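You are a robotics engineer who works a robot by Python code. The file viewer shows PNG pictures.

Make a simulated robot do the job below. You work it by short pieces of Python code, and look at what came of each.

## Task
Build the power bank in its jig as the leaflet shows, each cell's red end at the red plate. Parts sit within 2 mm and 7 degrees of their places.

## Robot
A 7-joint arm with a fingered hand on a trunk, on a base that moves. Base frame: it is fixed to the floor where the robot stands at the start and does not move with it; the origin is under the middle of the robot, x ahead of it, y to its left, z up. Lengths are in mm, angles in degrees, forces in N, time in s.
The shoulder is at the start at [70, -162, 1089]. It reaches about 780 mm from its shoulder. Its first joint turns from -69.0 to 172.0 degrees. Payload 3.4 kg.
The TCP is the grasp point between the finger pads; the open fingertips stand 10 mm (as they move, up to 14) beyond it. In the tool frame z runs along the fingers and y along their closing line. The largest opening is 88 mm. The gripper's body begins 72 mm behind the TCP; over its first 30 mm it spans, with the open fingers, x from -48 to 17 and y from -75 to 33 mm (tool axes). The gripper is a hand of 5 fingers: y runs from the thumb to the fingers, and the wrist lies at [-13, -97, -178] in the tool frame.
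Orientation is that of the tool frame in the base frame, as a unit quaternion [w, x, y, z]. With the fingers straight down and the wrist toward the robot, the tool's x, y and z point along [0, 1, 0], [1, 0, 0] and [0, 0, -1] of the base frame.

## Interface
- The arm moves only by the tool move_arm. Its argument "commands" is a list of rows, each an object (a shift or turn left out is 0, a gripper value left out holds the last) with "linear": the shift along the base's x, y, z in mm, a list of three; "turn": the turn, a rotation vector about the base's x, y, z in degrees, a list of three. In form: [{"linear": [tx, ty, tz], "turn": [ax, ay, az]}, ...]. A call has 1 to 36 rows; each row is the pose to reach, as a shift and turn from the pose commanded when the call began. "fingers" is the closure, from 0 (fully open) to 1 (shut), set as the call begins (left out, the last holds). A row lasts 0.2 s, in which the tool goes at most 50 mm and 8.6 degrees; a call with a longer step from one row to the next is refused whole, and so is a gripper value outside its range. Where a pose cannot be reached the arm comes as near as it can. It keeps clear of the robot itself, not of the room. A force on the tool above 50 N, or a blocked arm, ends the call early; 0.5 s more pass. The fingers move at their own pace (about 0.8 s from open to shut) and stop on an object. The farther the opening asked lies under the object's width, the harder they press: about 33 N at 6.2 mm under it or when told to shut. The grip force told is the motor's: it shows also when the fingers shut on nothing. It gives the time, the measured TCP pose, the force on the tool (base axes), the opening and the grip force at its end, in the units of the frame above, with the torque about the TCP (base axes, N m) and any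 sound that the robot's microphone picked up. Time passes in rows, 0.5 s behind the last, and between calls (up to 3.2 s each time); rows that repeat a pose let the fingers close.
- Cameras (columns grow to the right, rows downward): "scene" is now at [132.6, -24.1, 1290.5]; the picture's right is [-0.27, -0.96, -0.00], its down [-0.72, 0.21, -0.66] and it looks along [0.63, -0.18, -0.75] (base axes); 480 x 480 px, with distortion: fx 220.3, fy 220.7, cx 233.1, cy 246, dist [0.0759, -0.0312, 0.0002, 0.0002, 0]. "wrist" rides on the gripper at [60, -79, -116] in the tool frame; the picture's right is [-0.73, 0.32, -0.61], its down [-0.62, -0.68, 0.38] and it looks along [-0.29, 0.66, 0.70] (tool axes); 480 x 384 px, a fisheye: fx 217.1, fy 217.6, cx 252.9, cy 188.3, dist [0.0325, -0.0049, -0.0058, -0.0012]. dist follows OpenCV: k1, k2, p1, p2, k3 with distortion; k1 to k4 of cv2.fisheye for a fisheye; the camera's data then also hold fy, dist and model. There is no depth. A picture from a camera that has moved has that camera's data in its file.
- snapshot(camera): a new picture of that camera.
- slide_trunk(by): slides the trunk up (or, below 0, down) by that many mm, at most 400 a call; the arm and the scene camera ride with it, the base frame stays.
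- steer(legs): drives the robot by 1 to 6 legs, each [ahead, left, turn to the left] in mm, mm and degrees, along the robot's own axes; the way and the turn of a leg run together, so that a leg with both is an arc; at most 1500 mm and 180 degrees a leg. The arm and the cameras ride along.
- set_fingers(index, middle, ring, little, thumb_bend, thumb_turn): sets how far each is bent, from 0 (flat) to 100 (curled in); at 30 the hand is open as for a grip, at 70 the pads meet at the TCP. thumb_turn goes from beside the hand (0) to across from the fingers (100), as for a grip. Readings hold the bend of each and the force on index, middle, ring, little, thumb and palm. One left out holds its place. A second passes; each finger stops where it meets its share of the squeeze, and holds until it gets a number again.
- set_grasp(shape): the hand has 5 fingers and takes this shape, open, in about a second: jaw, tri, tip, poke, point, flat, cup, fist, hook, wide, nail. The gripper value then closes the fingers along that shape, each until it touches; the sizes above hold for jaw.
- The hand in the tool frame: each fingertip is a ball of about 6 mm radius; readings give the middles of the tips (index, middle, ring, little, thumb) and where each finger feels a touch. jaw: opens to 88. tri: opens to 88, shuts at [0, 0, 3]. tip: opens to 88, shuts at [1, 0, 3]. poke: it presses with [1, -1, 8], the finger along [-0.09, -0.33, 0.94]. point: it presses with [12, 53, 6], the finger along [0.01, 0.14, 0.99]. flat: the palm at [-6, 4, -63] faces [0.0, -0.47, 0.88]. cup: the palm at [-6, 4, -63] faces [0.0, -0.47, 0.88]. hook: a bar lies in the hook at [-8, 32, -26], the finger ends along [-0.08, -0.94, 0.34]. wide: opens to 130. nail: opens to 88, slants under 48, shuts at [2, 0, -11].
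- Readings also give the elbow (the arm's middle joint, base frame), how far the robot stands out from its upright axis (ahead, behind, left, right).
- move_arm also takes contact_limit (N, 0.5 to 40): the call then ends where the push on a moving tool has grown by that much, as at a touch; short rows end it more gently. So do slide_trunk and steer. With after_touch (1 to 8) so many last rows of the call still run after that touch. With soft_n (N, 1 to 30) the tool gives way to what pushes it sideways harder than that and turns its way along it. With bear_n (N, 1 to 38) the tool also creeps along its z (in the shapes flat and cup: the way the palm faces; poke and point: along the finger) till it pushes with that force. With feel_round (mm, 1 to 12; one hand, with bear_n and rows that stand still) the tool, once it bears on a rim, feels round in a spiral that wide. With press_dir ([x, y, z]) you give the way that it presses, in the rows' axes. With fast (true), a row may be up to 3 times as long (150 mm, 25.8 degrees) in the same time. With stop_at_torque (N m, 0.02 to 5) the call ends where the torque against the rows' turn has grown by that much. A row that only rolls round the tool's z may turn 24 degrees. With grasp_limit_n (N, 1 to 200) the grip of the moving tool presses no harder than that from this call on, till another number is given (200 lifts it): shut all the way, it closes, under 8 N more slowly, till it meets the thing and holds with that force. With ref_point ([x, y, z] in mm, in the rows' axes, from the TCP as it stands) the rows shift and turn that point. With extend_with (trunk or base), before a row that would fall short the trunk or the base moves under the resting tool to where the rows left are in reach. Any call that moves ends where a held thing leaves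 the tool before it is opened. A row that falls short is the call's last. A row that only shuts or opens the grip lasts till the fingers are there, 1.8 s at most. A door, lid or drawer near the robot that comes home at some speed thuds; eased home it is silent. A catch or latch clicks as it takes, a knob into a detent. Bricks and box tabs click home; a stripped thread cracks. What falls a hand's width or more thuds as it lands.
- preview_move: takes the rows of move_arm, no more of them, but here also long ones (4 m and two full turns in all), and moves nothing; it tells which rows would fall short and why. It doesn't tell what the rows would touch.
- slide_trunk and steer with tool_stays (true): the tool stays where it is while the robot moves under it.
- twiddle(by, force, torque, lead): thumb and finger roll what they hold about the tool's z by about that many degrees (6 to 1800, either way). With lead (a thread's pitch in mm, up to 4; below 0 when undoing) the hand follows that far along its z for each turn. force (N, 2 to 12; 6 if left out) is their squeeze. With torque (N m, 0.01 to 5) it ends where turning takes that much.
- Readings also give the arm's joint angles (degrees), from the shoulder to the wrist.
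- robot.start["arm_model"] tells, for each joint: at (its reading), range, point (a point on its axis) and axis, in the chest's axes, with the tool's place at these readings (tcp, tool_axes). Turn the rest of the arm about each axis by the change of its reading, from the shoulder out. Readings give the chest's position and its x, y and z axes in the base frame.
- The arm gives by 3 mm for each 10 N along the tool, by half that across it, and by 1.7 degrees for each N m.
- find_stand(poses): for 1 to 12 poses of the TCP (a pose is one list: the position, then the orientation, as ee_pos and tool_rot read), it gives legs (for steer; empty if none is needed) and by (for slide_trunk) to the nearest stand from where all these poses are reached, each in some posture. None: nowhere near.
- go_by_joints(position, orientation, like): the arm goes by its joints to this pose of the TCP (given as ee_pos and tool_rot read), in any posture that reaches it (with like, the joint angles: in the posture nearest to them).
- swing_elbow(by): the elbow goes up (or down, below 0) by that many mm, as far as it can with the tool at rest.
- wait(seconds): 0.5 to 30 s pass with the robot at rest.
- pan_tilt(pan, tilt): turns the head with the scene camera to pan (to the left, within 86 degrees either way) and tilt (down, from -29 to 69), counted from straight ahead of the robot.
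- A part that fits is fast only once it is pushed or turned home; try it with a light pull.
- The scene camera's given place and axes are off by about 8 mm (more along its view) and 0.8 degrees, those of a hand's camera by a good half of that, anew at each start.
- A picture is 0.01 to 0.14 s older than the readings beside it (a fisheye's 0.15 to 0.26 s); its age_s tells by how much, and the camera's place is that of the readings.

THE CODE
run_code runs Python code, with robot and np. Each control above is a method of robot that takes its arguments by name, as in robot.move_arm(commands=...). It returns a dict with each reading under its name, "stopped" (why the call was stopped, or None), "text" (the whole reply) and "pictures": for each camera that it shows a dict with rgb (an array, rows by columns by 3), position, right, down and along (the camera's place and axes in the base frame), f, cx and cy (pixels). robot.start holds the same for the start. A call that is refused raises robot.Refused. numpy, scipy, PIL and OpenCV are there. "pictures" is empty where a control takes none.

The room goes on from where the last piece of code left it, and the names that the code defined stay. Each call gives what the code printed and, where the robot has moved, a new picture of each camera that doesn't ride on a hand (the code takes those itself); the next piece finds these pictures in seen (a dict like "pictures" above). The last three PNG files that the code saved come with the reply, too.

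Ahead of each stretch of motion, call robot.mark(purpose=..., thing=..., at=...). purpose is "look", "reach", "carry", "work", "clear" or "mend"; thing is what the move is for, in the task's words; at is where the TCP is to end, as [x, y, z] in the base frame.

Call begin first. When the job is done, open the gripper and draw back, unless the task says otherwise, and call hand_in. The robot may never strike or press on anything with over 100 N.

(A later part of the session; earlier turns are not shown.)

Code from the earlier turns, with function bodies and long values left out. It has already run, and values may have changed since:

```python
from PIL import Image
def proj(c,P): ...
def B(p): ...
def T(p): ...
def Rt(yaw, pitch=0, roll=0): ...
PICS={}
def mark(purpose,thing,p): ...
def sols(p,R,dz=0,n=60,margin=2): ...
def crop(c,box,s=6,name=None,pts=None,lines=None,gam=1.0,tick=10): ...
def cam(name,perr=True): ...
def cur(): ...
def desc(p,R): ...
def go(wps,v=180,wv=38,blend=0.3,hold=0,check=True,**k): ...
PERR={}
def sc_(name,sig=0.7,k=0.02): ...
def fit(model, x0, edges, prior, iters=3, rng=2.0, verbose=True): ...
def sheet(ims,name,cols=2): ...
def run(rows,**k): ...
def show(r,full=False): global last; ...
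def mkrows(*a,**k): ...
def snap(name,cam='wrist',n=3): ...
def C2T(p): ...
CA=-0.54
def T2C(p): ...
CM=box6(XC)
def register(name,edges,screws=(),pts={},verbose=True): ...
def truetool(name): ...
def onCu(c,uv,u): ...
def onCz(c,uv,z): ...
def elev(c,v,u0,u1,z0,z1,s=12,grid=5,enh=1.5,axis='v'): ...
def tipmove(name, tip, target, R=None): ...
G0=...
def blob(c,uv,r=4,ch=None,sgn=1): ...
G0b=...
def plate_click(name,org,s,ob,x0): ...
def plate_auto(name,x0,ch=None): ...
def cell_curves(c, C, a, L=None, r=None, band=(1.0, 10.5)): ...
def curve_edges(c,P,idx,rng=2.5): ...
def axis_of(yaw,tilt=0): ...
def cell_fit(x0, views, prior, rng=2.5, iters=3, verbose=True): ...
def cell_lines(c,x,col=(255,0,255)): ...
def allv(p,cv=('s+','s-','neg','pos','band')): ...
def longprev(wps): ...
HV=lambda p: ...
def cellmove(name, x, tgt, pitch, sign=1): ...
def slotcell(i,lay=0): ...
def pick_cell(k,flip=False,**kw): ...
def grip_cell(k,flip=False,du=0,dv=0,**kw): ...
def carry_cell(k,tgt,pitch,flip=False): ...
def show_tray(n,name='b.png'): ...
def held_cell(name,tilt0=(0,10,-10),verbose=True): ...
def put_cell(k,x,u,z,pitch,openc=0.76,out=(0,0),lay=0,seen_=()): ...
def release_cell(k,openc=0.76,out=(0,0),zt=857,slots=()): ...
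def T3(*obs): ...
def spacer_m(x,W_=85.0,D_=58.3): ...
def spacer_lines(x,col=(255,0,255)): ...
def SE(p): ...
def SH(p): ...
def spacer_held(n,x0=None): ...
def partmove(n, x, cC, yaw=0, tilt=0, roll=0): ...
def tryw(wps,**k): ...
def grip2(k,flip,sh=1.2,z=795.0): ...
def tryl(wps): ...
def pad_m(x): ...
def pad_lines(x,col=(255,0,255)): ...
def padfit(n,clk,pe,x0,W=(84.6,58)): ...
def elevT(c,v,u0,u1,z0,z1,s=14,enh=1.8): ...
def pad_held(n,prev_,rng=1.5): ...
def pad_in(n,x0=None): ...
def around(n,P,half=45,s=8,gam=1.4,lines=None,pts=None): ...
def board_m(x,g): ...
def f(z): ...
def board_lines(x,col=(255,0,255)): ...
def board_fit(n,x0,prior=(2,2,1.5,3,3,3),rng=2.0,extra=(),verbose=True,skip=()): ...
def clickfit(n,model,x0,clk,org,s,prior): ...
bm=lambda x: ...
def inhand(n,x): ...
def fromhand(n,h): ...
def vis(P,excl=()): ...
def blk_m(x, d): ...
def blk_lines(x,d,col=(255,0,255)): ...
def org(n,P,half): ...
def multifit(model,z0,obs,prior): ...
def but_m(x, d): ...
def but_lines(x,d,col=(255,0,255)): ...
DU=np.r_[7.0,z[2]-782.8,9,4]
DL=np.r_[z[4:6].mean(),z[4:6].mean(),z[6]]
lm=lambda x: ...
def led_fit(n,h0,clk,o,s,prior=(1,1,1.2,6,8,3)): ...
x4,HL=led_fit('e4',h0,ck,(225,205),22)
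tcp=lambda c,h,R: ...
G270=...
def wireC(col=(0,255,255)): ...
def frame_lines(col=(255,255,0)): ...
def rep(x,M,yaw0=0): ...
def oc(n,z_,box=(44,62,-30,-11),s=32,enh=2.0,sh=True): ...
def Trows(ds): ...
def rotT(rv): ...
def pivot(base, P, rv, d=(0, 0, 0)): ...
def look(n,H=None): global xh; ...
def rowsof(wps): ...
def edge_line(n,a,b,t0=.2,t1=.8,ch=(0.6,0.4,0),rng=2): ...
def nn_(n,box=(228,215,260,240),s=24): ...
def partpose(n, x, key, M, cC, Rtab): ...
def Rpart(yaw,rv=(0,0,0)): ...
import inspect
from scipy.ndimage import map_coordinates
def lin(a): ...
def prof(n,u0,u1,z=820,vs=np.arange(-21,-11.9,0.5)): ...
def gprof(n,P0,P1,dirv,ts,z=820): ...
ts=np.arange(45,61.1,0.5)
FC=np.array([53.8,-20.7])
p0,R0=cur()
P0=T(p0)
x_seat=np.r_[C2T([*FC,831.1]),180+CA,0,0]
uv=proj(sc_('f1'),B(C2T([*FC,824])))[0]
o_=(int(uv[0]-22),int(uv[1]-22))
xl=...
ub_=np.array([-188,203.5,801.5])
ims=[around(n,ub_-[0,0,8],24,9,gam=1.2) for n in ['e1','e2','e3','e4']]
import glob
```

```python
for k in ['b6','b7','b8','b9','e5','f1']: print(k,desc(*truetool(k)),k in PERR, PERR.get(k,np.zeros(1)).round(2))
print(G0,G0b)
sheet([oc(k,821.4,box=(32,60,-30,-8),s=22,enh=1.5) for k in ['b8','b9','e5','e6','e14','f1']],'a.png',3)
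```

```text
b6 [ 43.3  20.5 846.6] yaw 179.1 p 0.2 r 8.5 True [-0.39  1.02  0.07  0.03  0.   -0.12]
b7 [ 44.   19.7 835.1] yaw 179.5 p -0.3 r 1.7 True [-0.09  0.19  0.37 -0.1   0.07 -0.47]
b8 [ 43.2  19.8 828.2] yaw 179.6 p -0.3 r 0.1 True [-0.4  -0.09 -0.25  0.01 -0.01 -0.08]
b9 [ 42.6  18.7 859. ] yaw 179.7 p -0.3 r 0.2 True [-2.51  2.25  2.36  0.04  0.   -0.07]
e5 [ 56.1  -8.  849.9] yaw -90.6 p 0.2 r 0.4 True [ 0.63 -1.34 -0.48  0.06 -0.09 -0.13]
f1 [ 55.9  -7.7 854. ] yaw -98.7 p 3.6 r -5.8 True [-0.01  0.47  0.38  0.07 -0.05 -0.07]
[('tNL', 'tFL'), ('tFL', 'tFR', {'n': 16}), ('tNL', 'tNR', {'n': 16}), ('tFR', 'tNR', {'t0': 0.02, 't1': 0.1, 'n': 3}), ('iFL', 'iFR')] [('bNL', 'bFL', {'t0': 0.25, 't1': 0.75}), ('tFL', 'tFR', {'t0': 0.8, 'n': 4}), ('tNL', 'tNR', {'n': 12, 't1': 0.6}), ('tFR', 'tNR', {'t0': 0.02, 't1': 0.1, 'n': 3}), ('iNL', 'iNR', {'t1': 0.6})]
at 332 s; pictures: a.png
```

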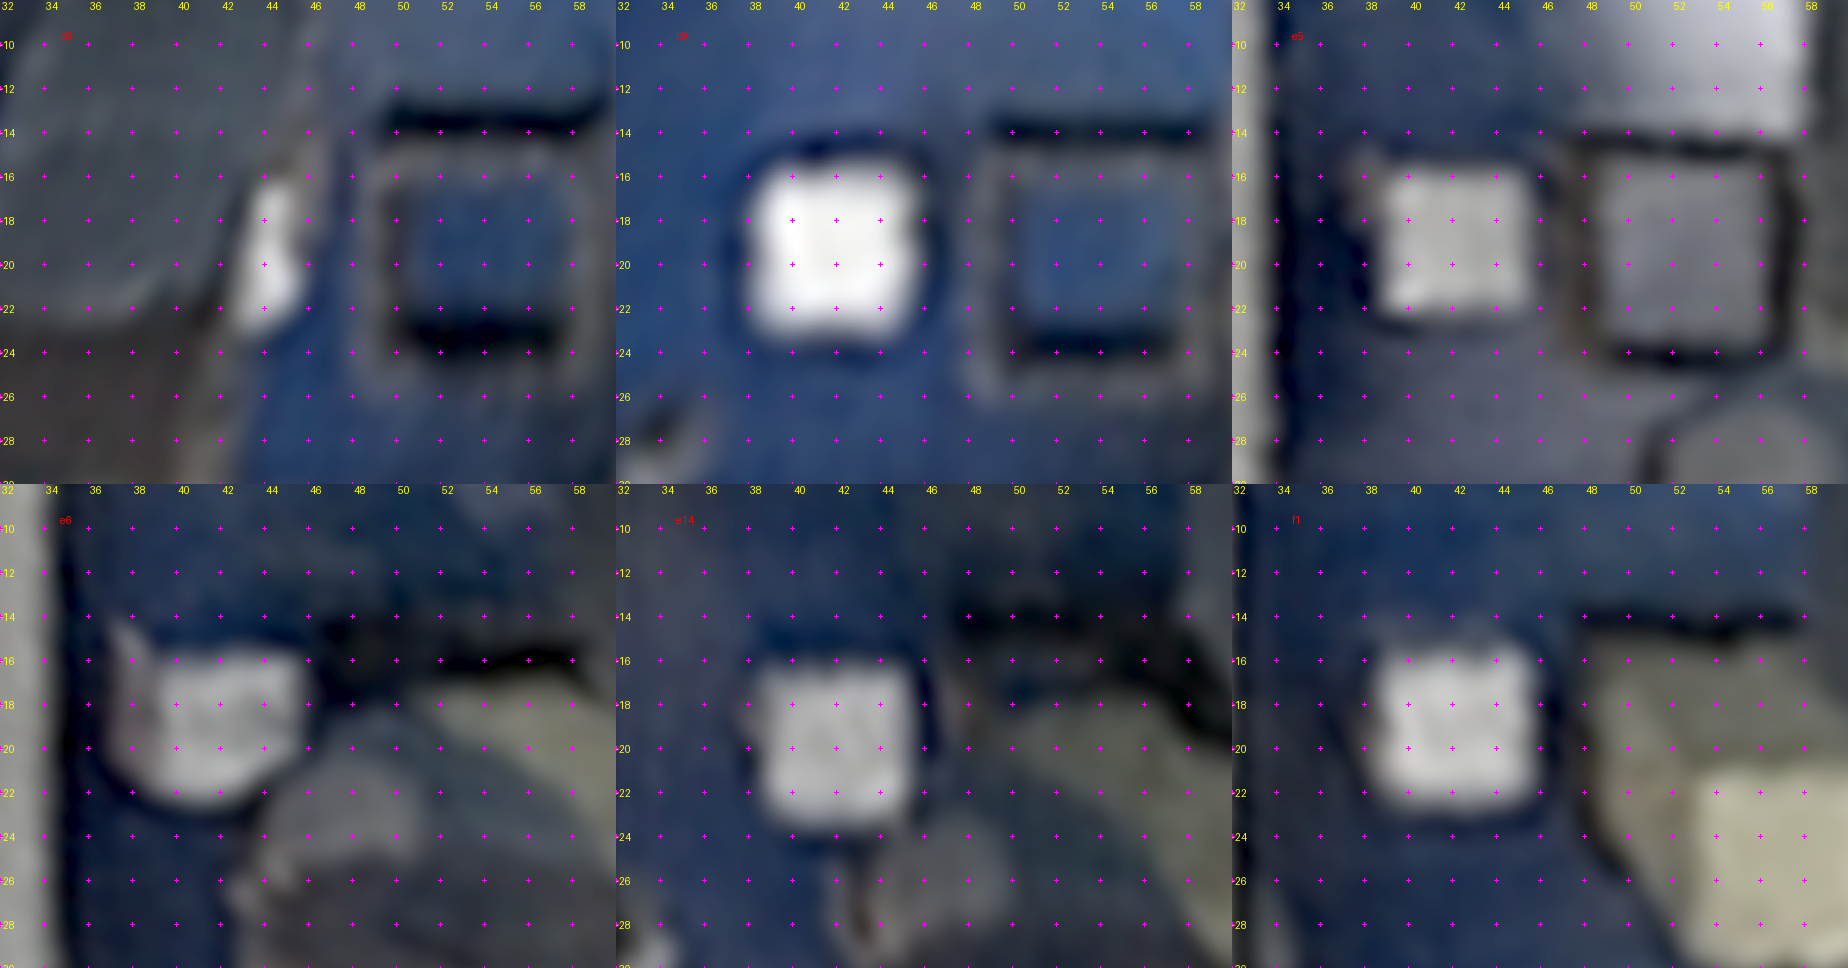

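```python
SWC=np.array([42.0,-19.2])
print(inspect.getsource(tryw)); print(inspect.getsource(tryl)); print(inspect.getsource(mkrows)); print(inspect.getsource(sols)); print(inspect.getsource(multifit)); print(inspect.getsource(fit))
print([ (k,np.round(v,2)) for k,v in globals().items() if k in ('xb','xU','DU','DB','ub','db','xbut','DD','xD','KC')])
print([ (j['at'],j['range']) for j in robot.start['arm_model']['joints']] if 'joints' in robot.start['arm_model'] else robot.start['arm_model'])
```

```text
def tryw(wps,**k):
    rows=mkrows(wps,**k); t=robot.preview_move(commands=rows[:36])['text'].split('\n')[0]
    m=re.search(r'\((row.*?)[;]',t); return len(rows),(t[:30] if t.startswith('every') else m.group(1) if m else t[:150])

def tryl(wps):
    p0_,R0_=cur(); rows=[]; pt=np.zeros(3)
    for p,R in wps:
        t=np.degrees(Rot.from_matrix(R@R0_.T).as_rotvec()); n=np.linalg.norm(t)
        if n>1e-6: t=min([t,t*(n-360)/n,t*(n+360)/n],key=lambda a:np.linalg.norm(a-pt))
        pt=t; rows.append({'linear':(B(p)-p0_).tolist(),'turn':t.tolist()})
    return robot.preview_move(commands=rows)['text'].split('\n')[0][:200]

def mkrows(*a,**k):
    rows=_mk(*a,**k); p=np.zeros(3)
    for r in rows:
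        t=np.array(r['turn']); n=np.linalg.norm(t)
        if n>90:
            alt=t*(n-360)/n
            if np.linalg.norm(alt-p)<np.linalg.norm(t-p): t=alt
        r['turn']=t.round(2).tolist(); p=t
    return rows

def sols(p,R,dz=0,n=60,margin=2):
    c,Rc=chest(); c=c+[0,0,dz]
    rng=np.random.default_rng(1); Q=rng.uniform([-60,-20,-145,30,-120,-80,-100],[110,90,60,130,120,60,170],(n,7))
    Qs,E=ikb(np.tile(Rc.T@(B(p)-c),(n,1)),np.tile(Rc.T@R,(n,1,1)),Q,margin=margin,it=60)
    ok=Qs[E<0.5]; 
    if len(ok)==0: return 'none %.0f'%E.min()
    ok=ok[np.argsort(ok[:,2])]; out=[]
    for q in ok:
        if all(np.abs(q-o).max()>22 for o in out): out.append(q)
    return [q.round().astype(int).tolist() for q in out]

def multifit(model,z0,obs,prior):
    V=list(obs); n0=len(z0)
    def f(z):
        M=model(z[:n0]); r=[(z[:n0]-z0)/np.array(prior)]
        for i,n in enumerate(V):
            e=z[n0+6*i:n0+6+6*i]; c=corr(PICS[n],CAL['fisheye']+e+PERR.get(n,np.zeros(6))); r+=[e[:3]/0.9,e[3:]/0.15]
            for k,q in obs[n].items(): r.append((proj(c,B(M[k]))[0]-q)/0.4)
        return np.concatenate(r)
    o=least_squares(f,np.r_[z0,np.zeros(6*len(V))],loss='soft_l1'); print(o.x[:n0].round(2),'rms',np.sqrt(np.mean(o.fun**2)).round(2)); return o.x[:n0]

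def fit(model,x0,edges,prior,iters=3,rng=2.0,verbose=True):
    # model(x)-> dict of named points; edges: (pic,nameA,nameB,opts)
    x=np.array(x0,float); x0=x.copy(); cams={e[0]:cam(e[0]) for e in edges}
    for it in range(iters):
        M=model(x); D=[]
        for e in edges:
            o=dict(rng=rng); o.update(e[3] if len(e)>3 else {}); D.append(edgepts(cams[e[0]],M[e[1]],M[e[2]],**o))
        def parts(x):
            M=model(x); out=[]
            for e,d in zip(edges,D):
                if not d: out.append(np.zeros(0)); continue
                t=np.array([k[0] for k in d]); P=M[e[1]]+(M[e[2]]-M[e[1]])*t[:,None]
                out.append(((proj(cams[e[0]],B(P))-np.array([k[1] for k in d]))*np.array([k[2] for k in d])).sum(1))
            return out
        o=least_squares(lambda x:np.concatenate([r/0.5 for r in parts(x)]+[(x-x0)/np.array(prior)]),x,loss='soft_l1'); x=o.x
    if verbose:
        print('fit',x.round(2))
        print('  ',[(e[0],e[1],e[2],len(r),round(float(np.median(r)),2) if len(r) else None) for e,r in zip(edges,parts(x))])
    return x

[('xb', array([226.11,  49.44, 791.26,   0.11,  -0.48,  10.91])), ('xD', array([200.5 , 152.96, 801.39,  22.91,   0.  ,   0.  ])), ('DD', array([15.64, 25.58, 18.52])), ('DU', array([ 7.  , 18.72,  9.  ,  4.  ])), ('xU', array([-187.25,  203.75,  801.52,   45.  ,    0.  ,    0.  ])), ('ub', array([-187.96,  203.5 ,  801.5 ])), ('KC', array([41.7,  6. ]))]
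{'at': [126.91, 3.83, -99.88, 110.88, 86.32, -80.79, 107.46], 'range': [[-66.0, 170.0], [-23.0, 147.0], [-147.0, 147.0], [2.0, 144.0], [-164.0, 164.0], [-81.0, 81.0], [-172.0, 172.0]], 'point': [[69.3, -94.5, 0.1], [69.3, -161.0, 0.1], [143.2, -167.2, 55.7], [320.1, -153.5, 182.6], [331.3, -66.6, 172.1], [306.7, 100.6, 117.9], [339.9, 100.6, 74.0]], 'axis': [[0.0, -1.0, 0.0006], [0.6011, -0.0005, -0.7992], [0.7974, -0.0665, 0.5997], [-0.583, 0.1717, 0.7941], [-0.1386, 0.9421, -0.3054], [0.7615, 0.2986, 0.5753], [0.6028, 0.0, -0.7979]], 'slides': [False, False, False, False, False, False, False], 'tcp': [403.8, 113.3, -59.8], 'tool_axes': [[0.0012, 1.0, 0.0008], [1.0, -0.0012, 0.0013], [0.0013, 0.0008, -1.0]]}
at 332 s; pictures: none, as the robot has not moved
```

```python
obs={}
cl={'e1':{'t':(262,212),'bFR':(98,252),'bNR':(135,152),'bFL':(215,292)},
    'e2':{'t':(695-432,225),'bFR':(502-432,275),'bNR':(532-432,160),'bFL':(622-432,318)},
    'e3':{'t':(1140-864,220),'bFR':(947-864,272),'bNR':(985-864,155),'bFL':(1078-864,317)},
    'e4':{'t':(1560-1296,217),'bFR':(1413-1296,252),'bNR':(1443-1296,158),'bFL':(1512-1296,295)}}
for n in cl:
    uv=proj(sc_(n),B(ub_-[0,0,8]))[0]; o_=np.array([int(uv[0]-24),int(uv[1]-24)]); obs[n]={k:o_+np.array(q)/9 for k,q in cl[n].items()}
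x0=np.r_[ub_,27,0,0]
for n in ['e2']:
    M=but_m(x0,DU); print({k:proj(cam(n),B(M[k]))[0].round(1) for k in M}); print(obs[n])
print(tryl([([40,20,880],Rt(-80)),([-50,100,880],Rt(-30)),([-188,203,830],Rt(27))]))
print(tryl([([40,20,880],Rt(250)),([-20,70,880],Rt(180)),([-80,120,880],Rt(100)),([-188,203,830],Rt(27))]))
print(tryl([([40,20,880],Rt(250)),([-20,70,880],Rt(180)),([-188,203,830],Rt(117))]))
for y in (27,7,117): print(y,sols([-188,203,800],Rt(y)))
for y in (0,-20,-40): print(y,sols([44,-5,836],Rt(y)))
```

```text
{'t': array([227. , 254.1]), 'b': array([213.8, 256.1]), 'm': array([216.3, 255.7]), 'NL': array([212.3, 246.8]), 'bNL': array([209.8, 247.4]), 'NR': array([208.3, 259.9]), 'bNR': array([205.8, 260.1]), 'FR': array([220.4, 264.5]), 'bFR': array([217.7, 264.7]), 'FL': array([224.1, 251.7]), 'bFL': array([221.4, 252.2])}
{'t': array([225.22222222, 256.        ]), 'bFR': array([203.77777778, 261.55555556]), 'bNR': array([207.11111111, 248.77777778]), 'bFL': array([217.11111111, 266.33333333])}
would fall short: row 3 (row 3: joint 3, 5 at its end (1 is at the shoulder); short by 73.0 mm and 23.0 degrees; another posture of the arm reaches the last pose; with extend_with the robot looks for 
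every row is in reach
every row is in reach
27 [[61, 34, -134, 69, 4, -34, 133], [51, 40, -111, 69, 6, -35, 112], [36, 41, -83, 69, 7, -36, 89], [23, 37, -56, 69, 7, -38, 67], [14, 29, -33, 69, 6, -39, 48], [9, 18, -10, 69, 4, -41, 25], [9, 4, 11, 69, 2, -41, 1], [15, -9, 37, 69, -1, -42, -25], [60, -14, 131, 69, -7, -37, -114]]
7 [[66, 26, -144, 68, -157, 43, -35], [61, 30, -132, 68, 21, -45, 136], [56, 34, -120, 68, -162, 47, -53], [48, 36, -104, 68, 14, -50, 117], [36, 37, -82, 68, 8, -52, 103], [22, 31, -50, 68, -1, -53, 83], [14, 23, -28, 68, -8, -52, 67], [10, 10, -5, 68, -16, -49, 47], [10, 6, 1, 68, 162, 47, -139], [12, -5, 20, 68, -23, -43, 24], [19, -16, 43, 68, -27, -36, 2], [24, -20, 56, 68, 153, 33, 170]]
117 none 13
0 [[14, 64, -103, 116, 157, 79, -35], [14, 64, -103, 116, -23, -79, 145], [-8, 64, -74, 116, -26, -74, 135], [-30, 58, -46, 116, 152, 68, -58], [-34, 55, -39, 116, -29, -66, 118], [-46, 40, -16, 116, -29, -56, 97], [-48, 35, -11, 116, 152, 54, -89], [-49, 19, 2, 116, -22, -46, 70], [-43, -6, 23, 116, -3, -39, 24], [-37, -17, 34, 116, 8, -39, 2], [44, -19, 143, 116, -156, 77, 74]]
-20 [[-32, 49, -36, 116, 159, 79, -57], [-32, 49, -36, 116, -21, -79, 123], [-43, 30, -12, 116, -26, -69, 101], [-44, 17, -1, 116, 152, 62, -94], [-42, -1, 14, 116, -25, -53, 63], [-37, -17, 28, 116, -19, -45, 40]]
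-40 [[-39, 16, -4, 115, 153, 79, -80], [-39, 16, -4, 115, -27, -79, 100], [-36, -10, 17, 115, -33, -63, 72], [-32, -18, 25, 115, 147, 58, -117]]
at 332 s; pictures: scene
```

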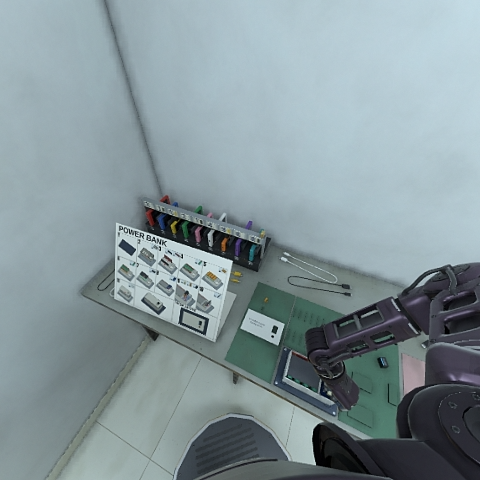

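```python
rl={'t':'t','bNR':'bNL','bFR':'bNR','bFL':'bFR'}
ob2={n:{rl[k]:v for k,v in obs[n].items()} for n in obs}
z=multifit(lambda z:but_m(np.r_[z[:4],0,0],[7.7,z[2]-783,z[4],4]),np.r_[ub_,27,9.2],ob2,(3,3,2,10,1))
xU=np.r_[z[:4],0,0]; DU=np.array([7.7,z[2]-783,z[4],4.5])
# per-picture shift for overlay
ims=[]
for n in ob2:
    x=clickfit(n,lambda x:but_m(x,DU),xU,{k:v for k,v in ob2[n].items()},(0,0),1,(2,2,.01,5,.01,.01))
    ims.append(around(n,x[:3]-[0,0,8],18,13,gam=1.2,lines=but_lines(x,DU)))
sheet(ims,'a.png',4)
for y in (113,293,23): print(y,sols([200,153,800],Rt(y)))
for y in (90,270): print(y,sols([44,20,836],Rt(y)))
```

```text
[-187.74  203.67  801.34   28.72    9.45] rms 0.84
clickfit [-188.25  203.23  801.34   29.09    0.      0.  ] max res px 0.79
clickfit [-186.41  203.3   801.34   29.91    0.     -0.  ] max res px 0.66
clickfit [-188.2   203.97  801.34   29.5     0.      0.  ] max res px 1.13
clickfit [-188.24  204.01  801.34   27.41   -0.      0.  ] max res px 0.56
113 none 22
293 [[55, 60, -145, 77, -138, 42, 0], [40, 66, -120, 77, 38, -49, 169], [27, 68, -99, 77, -145, 53, -18], [20, 68, -89, 77, 34, -55, 159], [7, 67, -70, 77, -150, 58, -27], [-8, 63, -45, 77, 25, -62, 144], [-18, 56, -24, 77, -162, 66, -47], [-19, 53, -20, 77, 17, -66, 130], [-22, 38, 5, 77, 4, -69, 111], [-13, 16, 35, 77, -17, -66, 82], [-12, 15, 37, 77, 162, 66, -100], [7, 1, 69, 77, 145, 53, -129], [8, 0, 72, 77, -36, -52, 49], [27, -1, 99, 77, -43, -38, 25], [45, 6, 127, 77, 141, 22, 170], [50, 11, 136, 77, -29, -18, -29]]
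23 [[38, 65, -145, 65, -64, -46, -163], [30, 69, -129, 65, 111, 41, 14], [11, 72, -100, 65, -78, -34, -170], [9, 72, -97, 65, 102, 33, 10], [-10, 71, -68, 65, 93, 26, 8], [-28, 66, -37, 65, 77, 16, 10], [-31, 63, -28, 65, -112, -12, -165], [-35, 58, -16, 65, 40, 8, 34], [-36, 56, -11, 65, -162, -6, -127], [-37, 56, -10, 65, 8, 6, 62], [-37, 53, -5, 65, -19, 6, 85], [-37, 51, -1, 65, -42, 8, 104], [-37, 44, 10, 65, -74, 14, 126], [-36, 43, 12, 65, 102, -16, -53], [-30, 31, 32, 65, -100, 32, 128], [-27, 27, 38, 65, 74, -37, -54], [-8, 14, 71, 65, 48, -60, -71], [17, 14, 109, 65, 17, -75, -97]]
90 [[45, 74, -131, 97, -105, -24, 153], [28, 77, -109, 97, -115, -19, 159], [26, 77, -106, 97, 64, 18, -21], [7, 77, -84, 97, -128, -14, 169], [2, 77, -78, 97, 48, 13, -8], [-13, 76, -59, 97, -153, -10, -170], [-15, 75, -57, 97, 23, 10, 13], [-27, 73, -41, 97, -10, 9, 43], [-35, 69, -28, 97, -41, 12, 70], [-42, 61, -14, 97, 113, -19, -90], [-42, 60, -12, 97, -70, 21, 92], [-43, 43, 7, 97, 89, -40, -82], [-41, 35, 14, 97, -97, 49, 98], [-35, 21, 28, 97, 72, -67, -87], [-33, 17, 32, 97, -112, 73, 91]]
270 [[65, 45, -145, 105, -119, 64, 33], [65, 45, -145, 105, 61, -64, -147], [51, 54, -122, 105, -126, 77, 24], [49, 54, -119, 105, 54, -78, -157], [63, -21, 141, 105, -65, -14, 38], [63, -21, 141, 105, 115, 14, -142]]
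at 332 s; pictures: a.png
```

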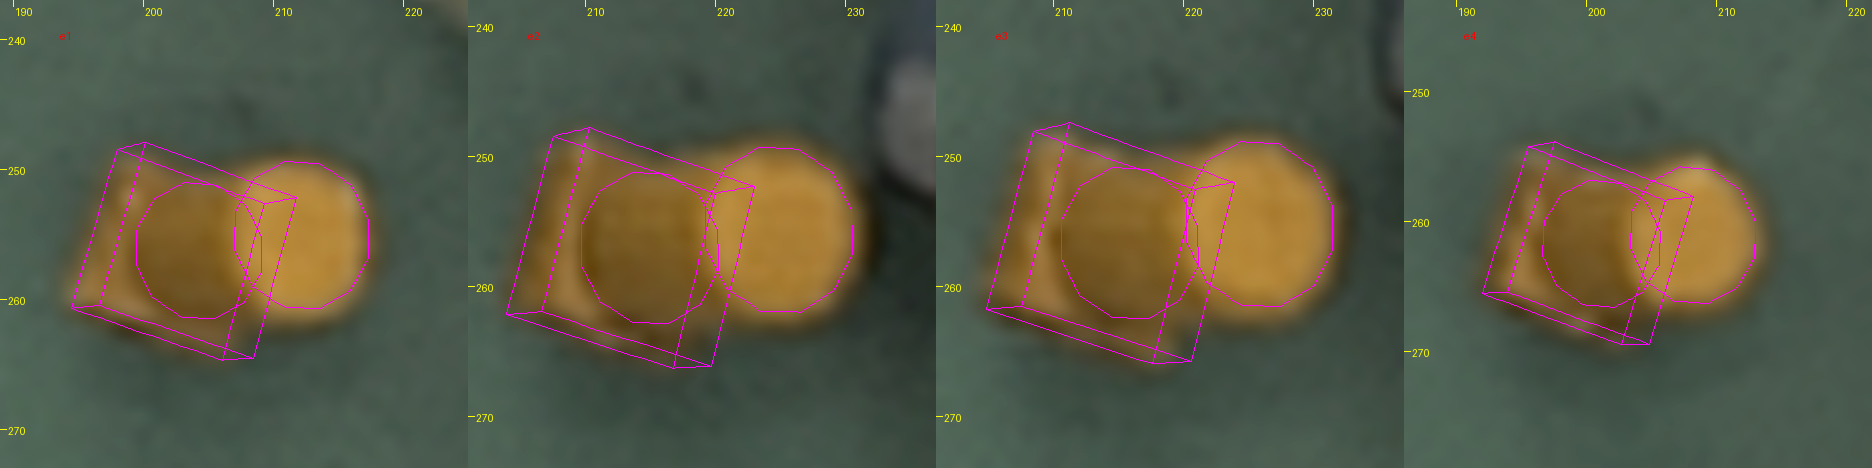

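```python
YP=14.0
hov=np.array([xU[0],xU[1],818.0])
wps=[([50,0,880],Rt(250)),([-30,75,885],Rt(170)),([-120,150,875],Rt(85)),([-184,200,842],Rt(YP+5)),(hov,Rt(YP))]
print(tryw(wps,v=180,wv=40))
mark('reach','button',[xU[0],xU[1],801.5])
r=go(wps,wv=40,hold=1,fingers=0.80)
snap('u1',n=5)
sheet([around('u1',xU[:3]-[0,0,6],30,15,gam=1.2),around('u1',xU[:3]-[0,0,6],30,15,gam=1.2,lines=but_lines(xU,DU))],'a.png',2)
```

```text
(32, 'every row is in reach')
t 339.8 [-186.6  204.3  818.4] yaw 14.1 p 0.3 r 0.4 F [-0.2  0.4 -0.6] gap 16.3 gf 0.1 ff [0.0, 0.1, 0.2, 0.0, 0.0, 0.0] q [58, 38, -120, 74, 14, -45, 123]
u1 cam-implied tool [-187.7  205.2  819.4] yaw 14.0 p 0.1 r 0.4 | cmd [-187.7  203.7  818. ] yaw 14.0 p -0.0 r -0.0
at 340 s; pictures: scene, a.png
```

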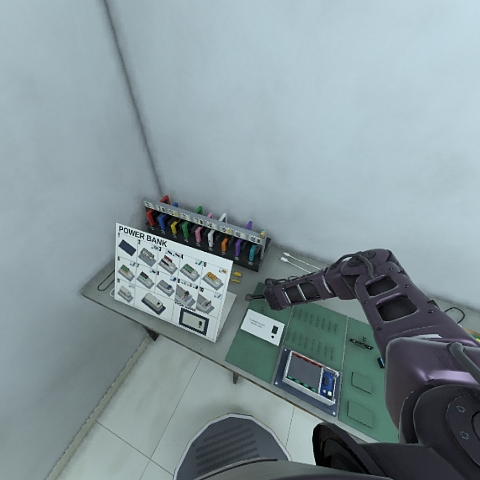

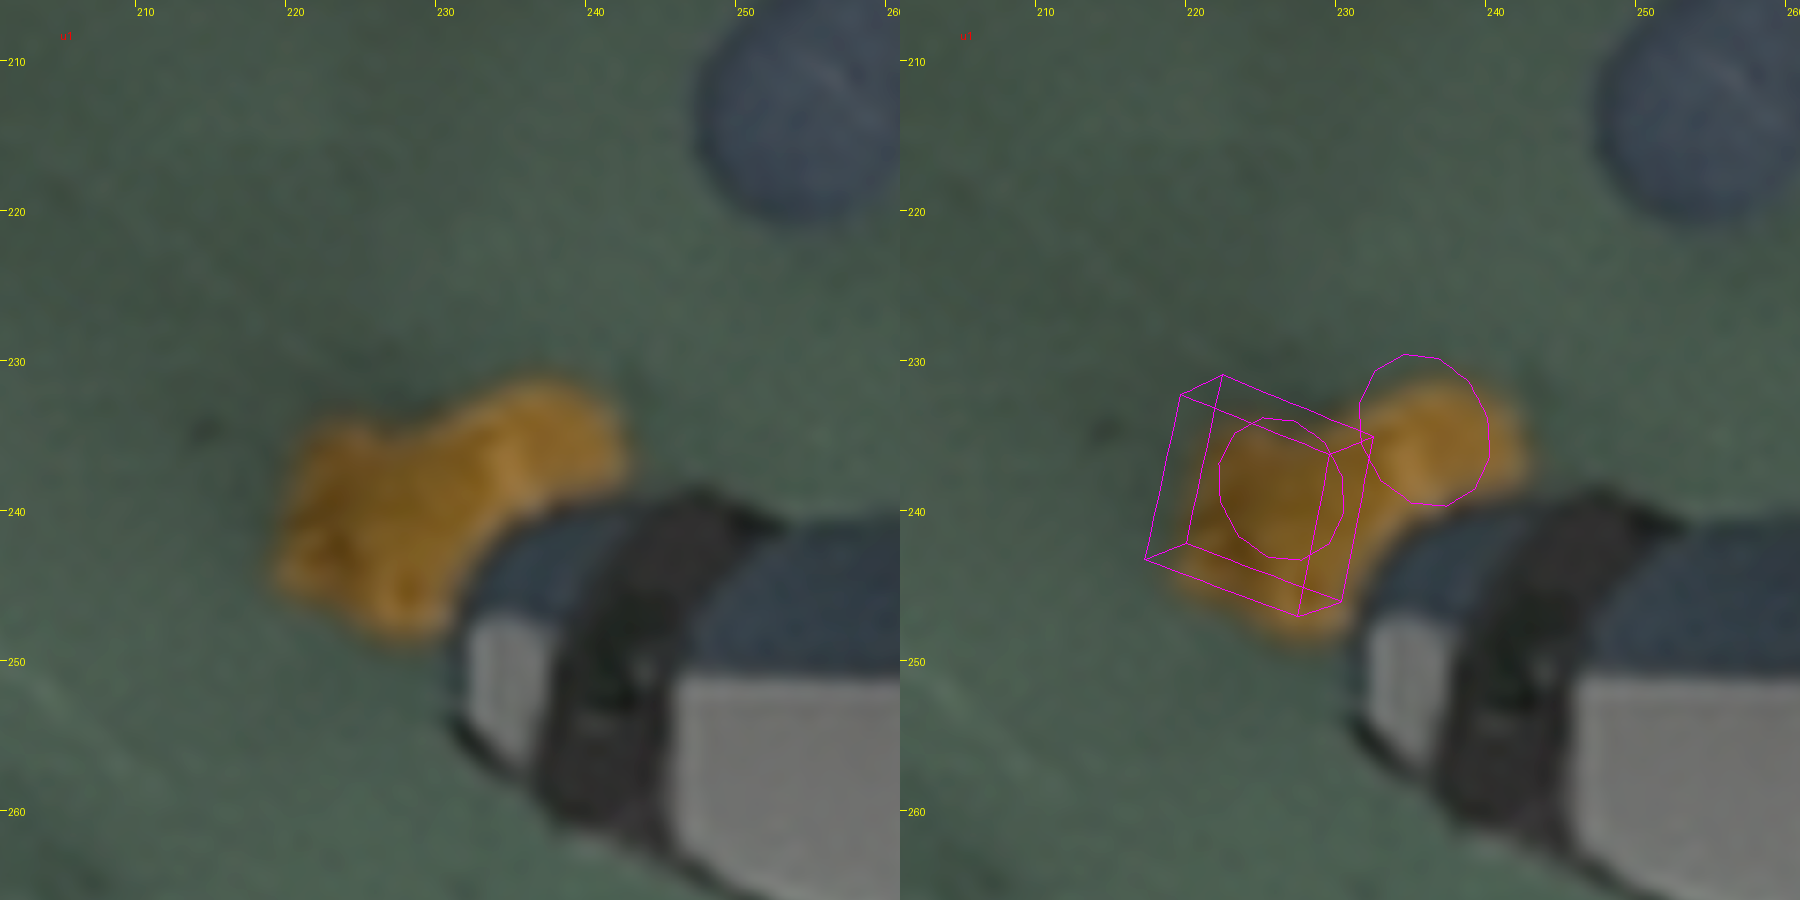

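```python
def orgof(n,P,half):
    uv=proj(sc_(n),B(np.array(P,float)))[0]; return np.array([int(uv[0]-half),int(uv[1]-half)])
o_=orgof('u1',xU[:3]-[0,0,6],30); print(o_)
bm=lambda x:but_m(x,DU)
ck={'t':(552,462),'bNL':(272,585),'bFL':(308,425),'bNR':(415,645)}
x1=clickfit('u1',bm,xU,ck,o_,15,(3,3,.01,4,.01,.01))
ob2['u1']={k:o_+np.array(q)/15 for k,q in ck.items()}
z=multifit(lambda z:but_m(np.r_[z[:4],0,0],[7.7,z[2]-z[5],z[4],4]),np.r_[ub_,27,9.2,783],ob2,(3,3,3,10,1,2))
h=inhand('u1',x1); print(h[0].round(2),desc(*truetool('u1')))
around('u1',xU[:3]-[0,0,6],30,15,gam=1.2,lines=but_lines(x1,DU)).save('a.png')
print('LED in hand at pick',inhand('e5',fromhand('e5',HL))[0].round(2))
```

```text
[201 206]
clickfit [-185.72  203.6   801.34   27.4     0.      0.  ] max res px 0.34
[-187.01  203.24  802.47   28.14    9.28  784.21] rms 0.81
[-1.24 -1.27 17.42] [-187.1  204.6  818.8] yaw 14.1 p 0.2 r 0.4
LED in hand at pick [ 0.65 -0.1   0.71]
at 340 s; pictures: a.png
```

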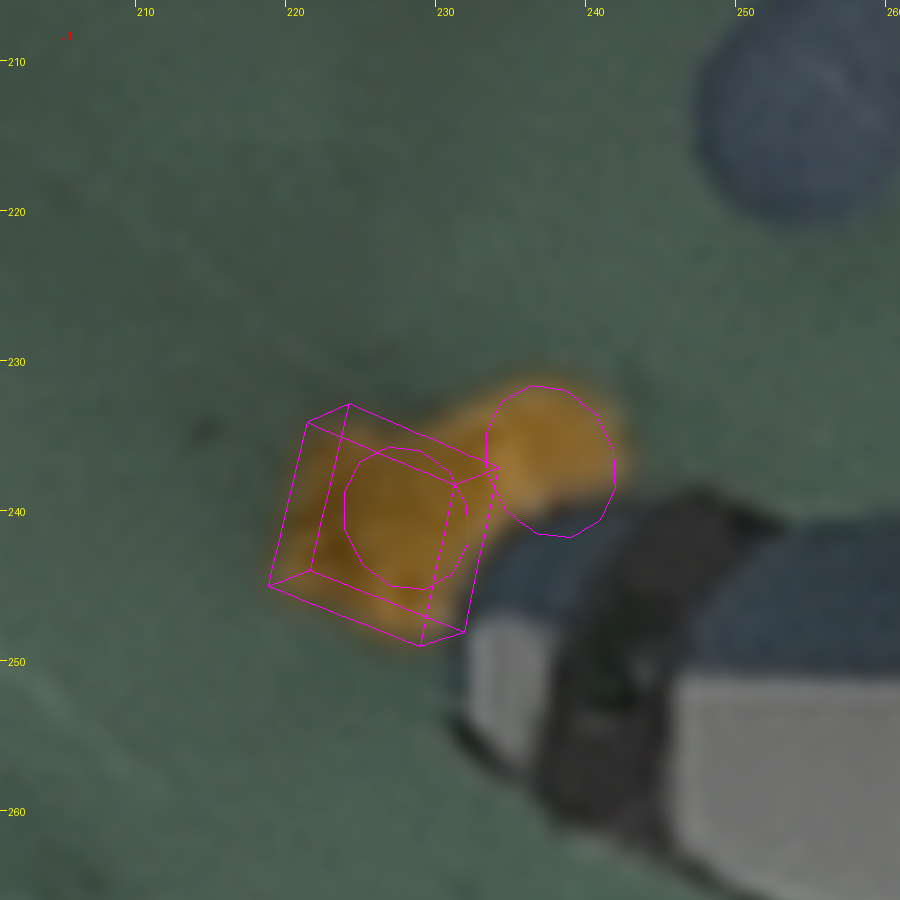

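```python
xU=np.r_[-185.9,202.8,802.5,28,0,0]; DU=np.array([7.9,18.3,9.3,4.3])
r=go([([-186.0,202.4,809],Rt(YP)),([-185.9,202.3,802.2],Rt(YP))],v=50,hold=1,fingers=0.84)
snap('u2',n=5)
sheet([around('u2',xU[:3]-[0,0,6],24,18,gam=1.3),around('u2',xU[:3]-[0,0,6],24,18,gam=1.3,lines=but_lines(xU,DU))],'a.png',2)
print(inhand('u2',xU)[0].round(2),last['fingertips'],orgof('u2',xU[:3]-[0,0,6],24))
```

```text
t 340.9 [-185.6  202.7  802.7] yaw 14.1 p 0.3 r 0.4 F [ 0.5 -0.7  0.4] gap 13.5 gf 0.1 ff [0.1, 0.0, 0.1, 0.0, 0.0, 0.1] q [55, 36, -119, 70, 13, -43, 124]
u2 cam-implied tool [-186.1  203.4  801.9] yaw 14.1 p 0.2 r 0.5 | cmd [-185.9  202.3  802.2] yaw 14.0 p -0.0 r -0.0
[ 0.11 -0.18 -0.15] [[1.2, 12.4, 2.4], [-6.7, -3.4, -39.2], [-20.5, -5.9, -46.2], [-31.4, -6.2, -52.6], [0.2, -12.2, 1.6]] [222 206]
at 341 s; pictures: scene, a.png
```

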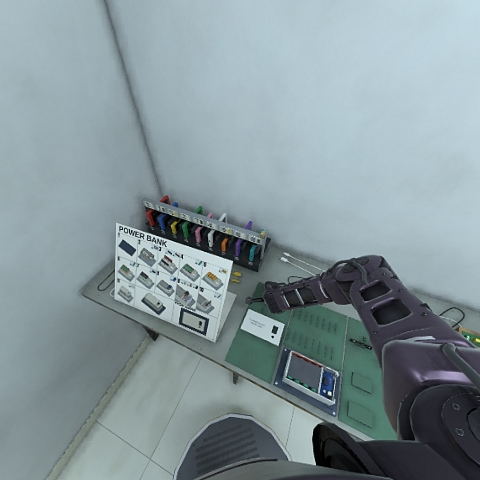

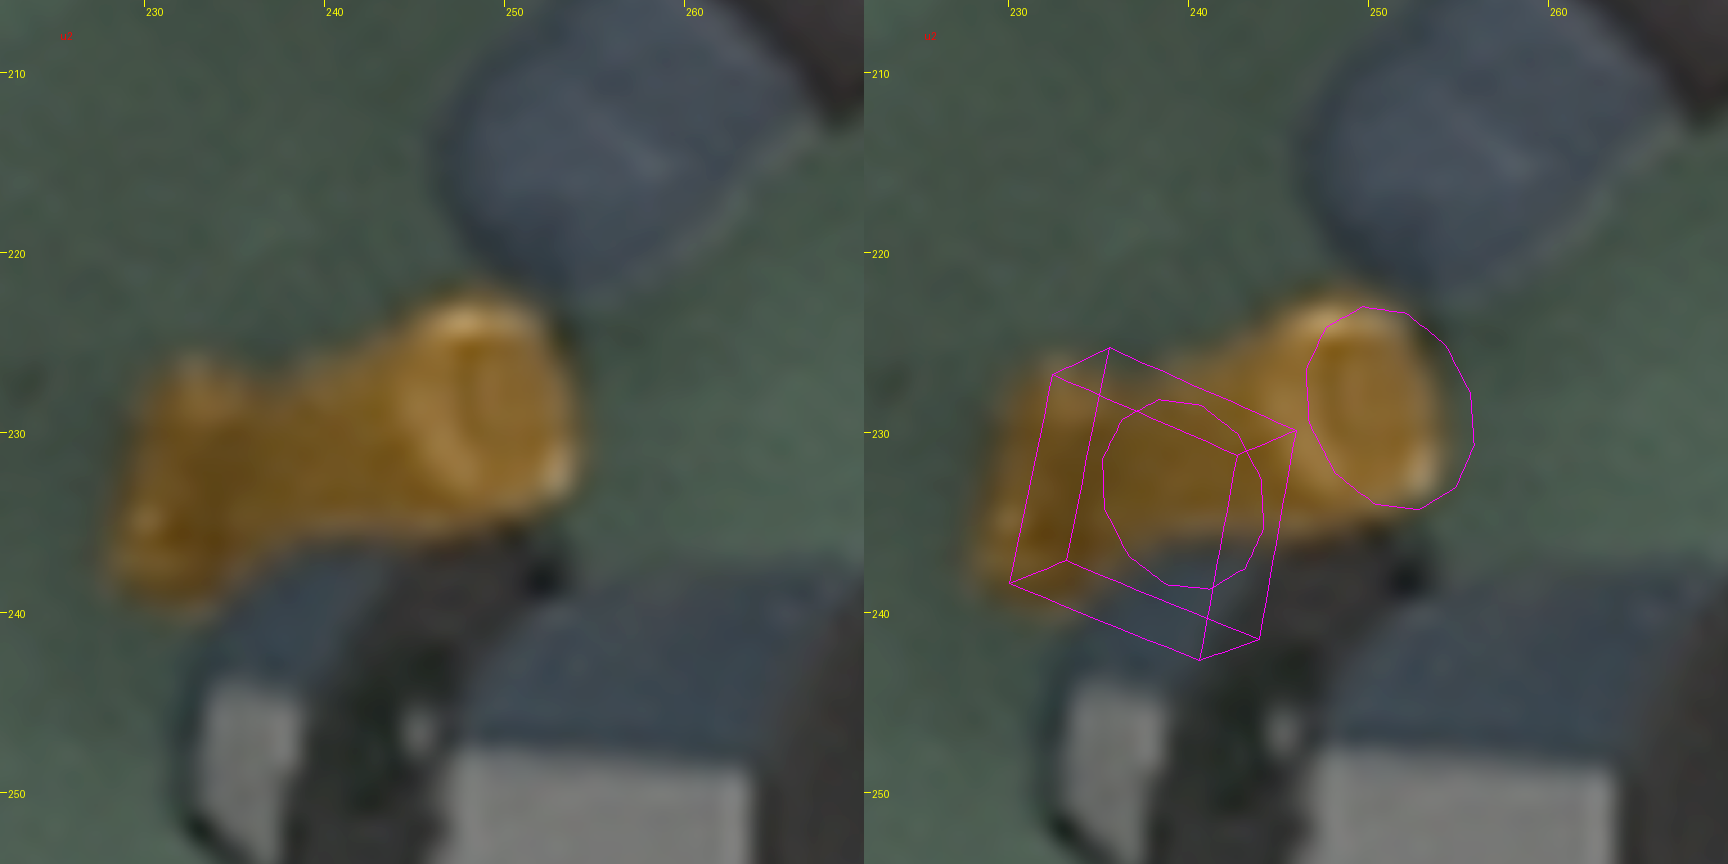

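```python
o_=np.array([222,206]); ck={'t':(493,408),'bNL':(105,598),'bFL':(150,378)}
ob2['u2']={k:o_+np.array(q)/18 for k,q in ck.items()}
z=multifit(lambda z:but_m(np.r_[z[:4],0,0],[7.7,z[2]-z[5],z[4],4]),np.r_[ub_,27,9.2,783],ob2,(3,3,3,10,1,2))
for dz in (-1,0,1):
    x2=clickfit('u2',bm,np.r_[xU[:2],z[2]+dz,xU[3:]],ck,o_,18,(3,3,.01,4,.01,.01)); print(dz,inhand('u2',x2)[0].round(2))
pw,Rw=truetool('u2'); print([proj(cam('u2'),pw+Rw@np.array(t))[0].round(1) for t in ([1.2,12.4,2.4],[0.2,-12.2,1.6],[0.7,0,3])])
```

```text
[-187.04  203.09  802.15   28.41    9.33  783.69] rms 0.79
clickfit [-186.58  202.25  801.15   29.52    0.     -0.  ] max res px 0.4
-1 [ 0.9  -0.54  1.2 ]
clickfit [-186.84  201.57  802.15   29.41    0.     -0.  ] max res px 0.35
0 [ 1.32 -1.14  0.21]
clickfit [-187.1   200.89  803.15   29.29    0.     -0.  ] max res px 0.31
1 [ 1.75 -1.73 -0.79]
[array([253.9, 214.7]), array([243.4, 243.9]), array([248. , 229.1])]
at 341 s; pictures: none, as the robot has not moved
```

```python
r=run(Trows([[-0.1,-0.9,-0.5]]*6),fingers=1.0,grasp_limit_n=7)
snap('u3',n=5); print(last['fingertips'])
x2=clickfit('u2',bm,np.r_[xU[:2],801.8,xU[3:]],ck,o_,18,(3,3,.01,4,.01,.01))
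sheet([crop(sc_('u3'),(222,206,270,254),18,gam=1.3),crop(sc_('u3'),(222,206,270,254),18,gam=1.3,lines=but_lines(x2,DU))],'a.png',2)
```

```text
t 342.3 [-185.5  202.7  801.1] yaw 14.1 p 0.3 r 0.4 F [0.5 0.8 0. ] gap 3.0 gf 7.1 ff [6.4, 0.1, 0.1, 0.0, 6.4, 0.1] q [55, 36, -119, 70, 12, -43, 124]
    mean force: [0.35, 0.04, 0.48]
    touch: [[0.1, 3.4, 4.9], -, -, -, [0.0, -4.2, 2.4]]
u3 cam-implied tool [-186.7  201.6  802.3] yaw 14.1 p 0.2 r 0.4 | cmd [-186.   201.4  801.7] yaw 14.0 p -0.0 r -0.0
[[0.2, 7.5, 3.7], [-7.2, -2.9, -45.4], [-21.1, -6.6, -51.4], [-29.9, -6.8, -55.9], [-0.7, -8.0, 1.6]]
clickfit [-186.75  201.81  801.8    29.45    0.     -0.  ] max res px 0.37
at 342 s; pictures: scene, a.png
```

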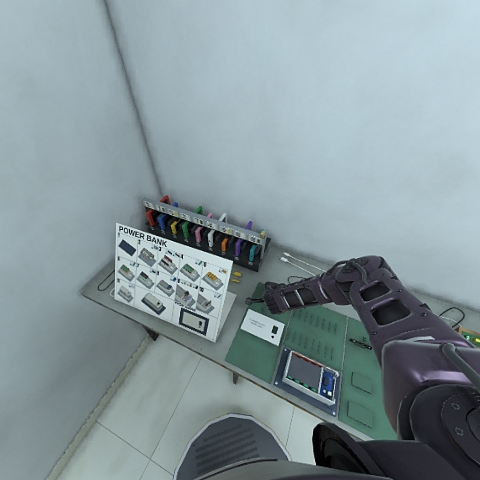

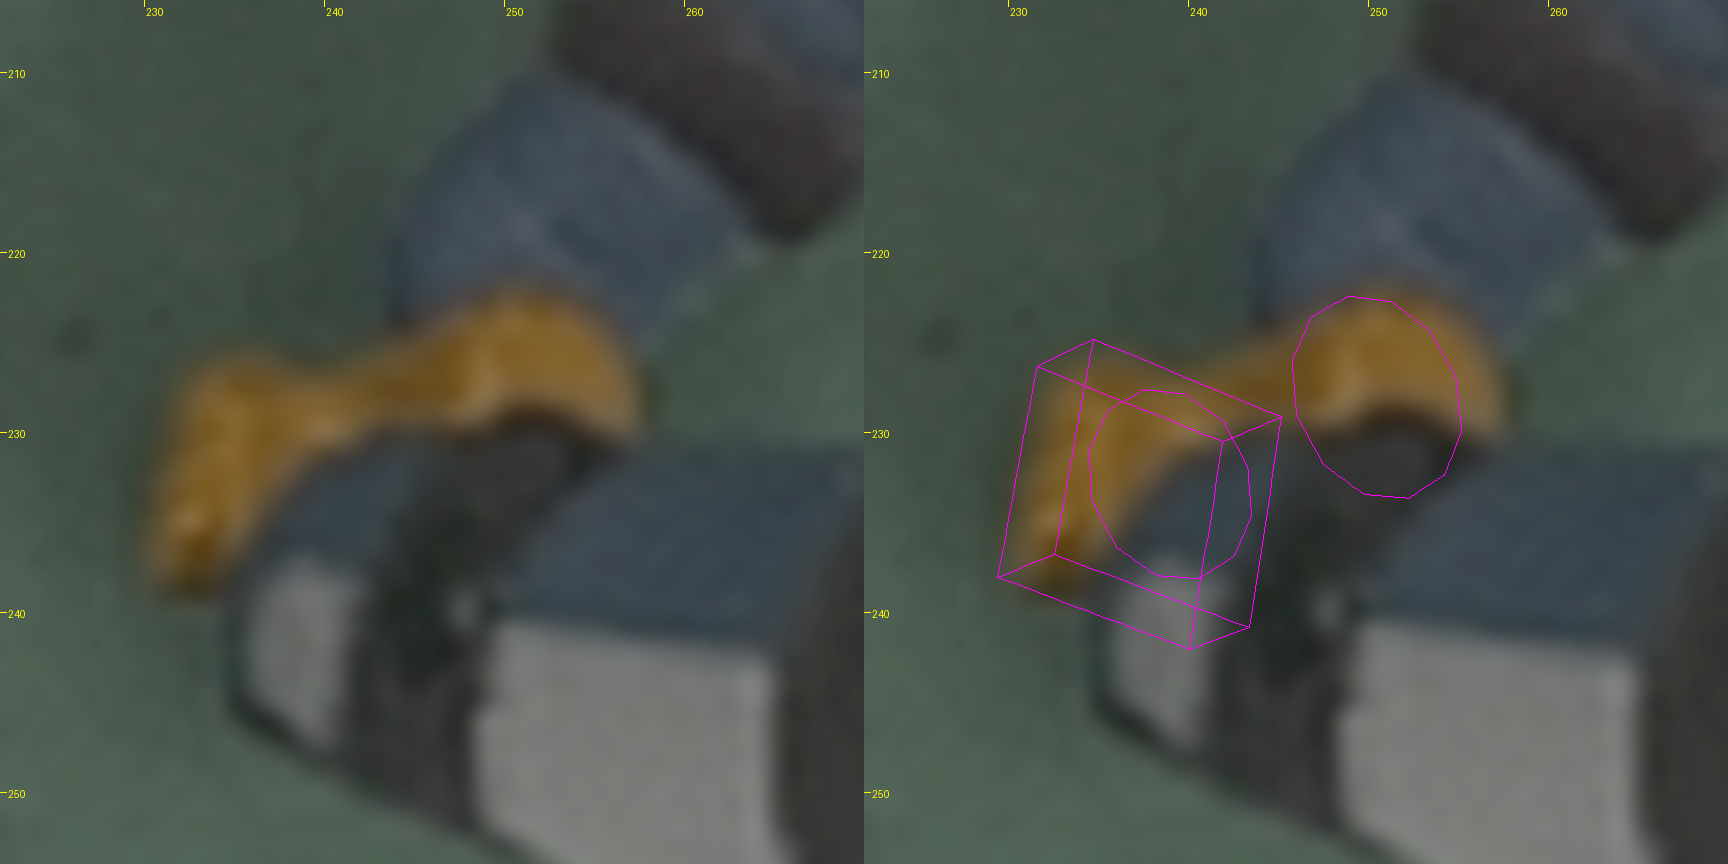

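```python
S=C2T([*SWC,821.4]); YQ=-15.9
Pc=T(cur()[0])
wps=[(Pc+[0,0,22],Rt(YP)),([-165,180,862],Rt(10)),([0,30,878],Rt(-12)),([S[0]-0.5,S[1]+1,862],Rt(YQ)),([S[0],S[1],849.5],Rt(YQ))]
print(tryw(wps,v=150))
mark('carry','button',[S[0],S[1],835.2])
r=go(wps,v=150,hold=1)
snap('u4',n=6); register('u4',G0,('sNL','sNR','sFL','sFR') if False else ())
crop(sc_('u4'),(150,140,330,320),5,gam=1.3,tick=20,lines=[(CM[e[0]],CM[e[1]],(255,255,0)) for e in G0]).save('b.png')
crop(sc_('u4'),(210,210,270,270),15,gam=1.4).save('a.png')
```

```text
(13, 'every row is in reach')
t 348.5 [ 43.8  -5.4 849.2] yaw -16.0 p 0.5 r 0.5 F [-0.3  0.9  0.3] gap 6.1 gf 6.7 ff [6.4, 0.0, 0.0, 0.1, 6.3, 0.0] q [-46, 12, 5, 120, -24, -58, 74]
    touch: [[1.1, 4.5, 3.3], -, -, -, [2.3, -4.3, 2.9]]
u4 cam-implied tool [ 42.4  -4.7 849.5] yaw -16.0 p 0.4 r 0.5 | cmd [ 44.   -5.5 849.5] yaw -15.9 p -0.0 r -0.0
u4 reg [ 1.97  1.13 -3.27  0.04 -0.06 -0.05] [] n 55 rms 0.3 tool [ 43.9  -7.7 852.4] yaw -16.1 p 0.4 r 0.5
at 348 s; pictures: scene, b.png, a.png
```

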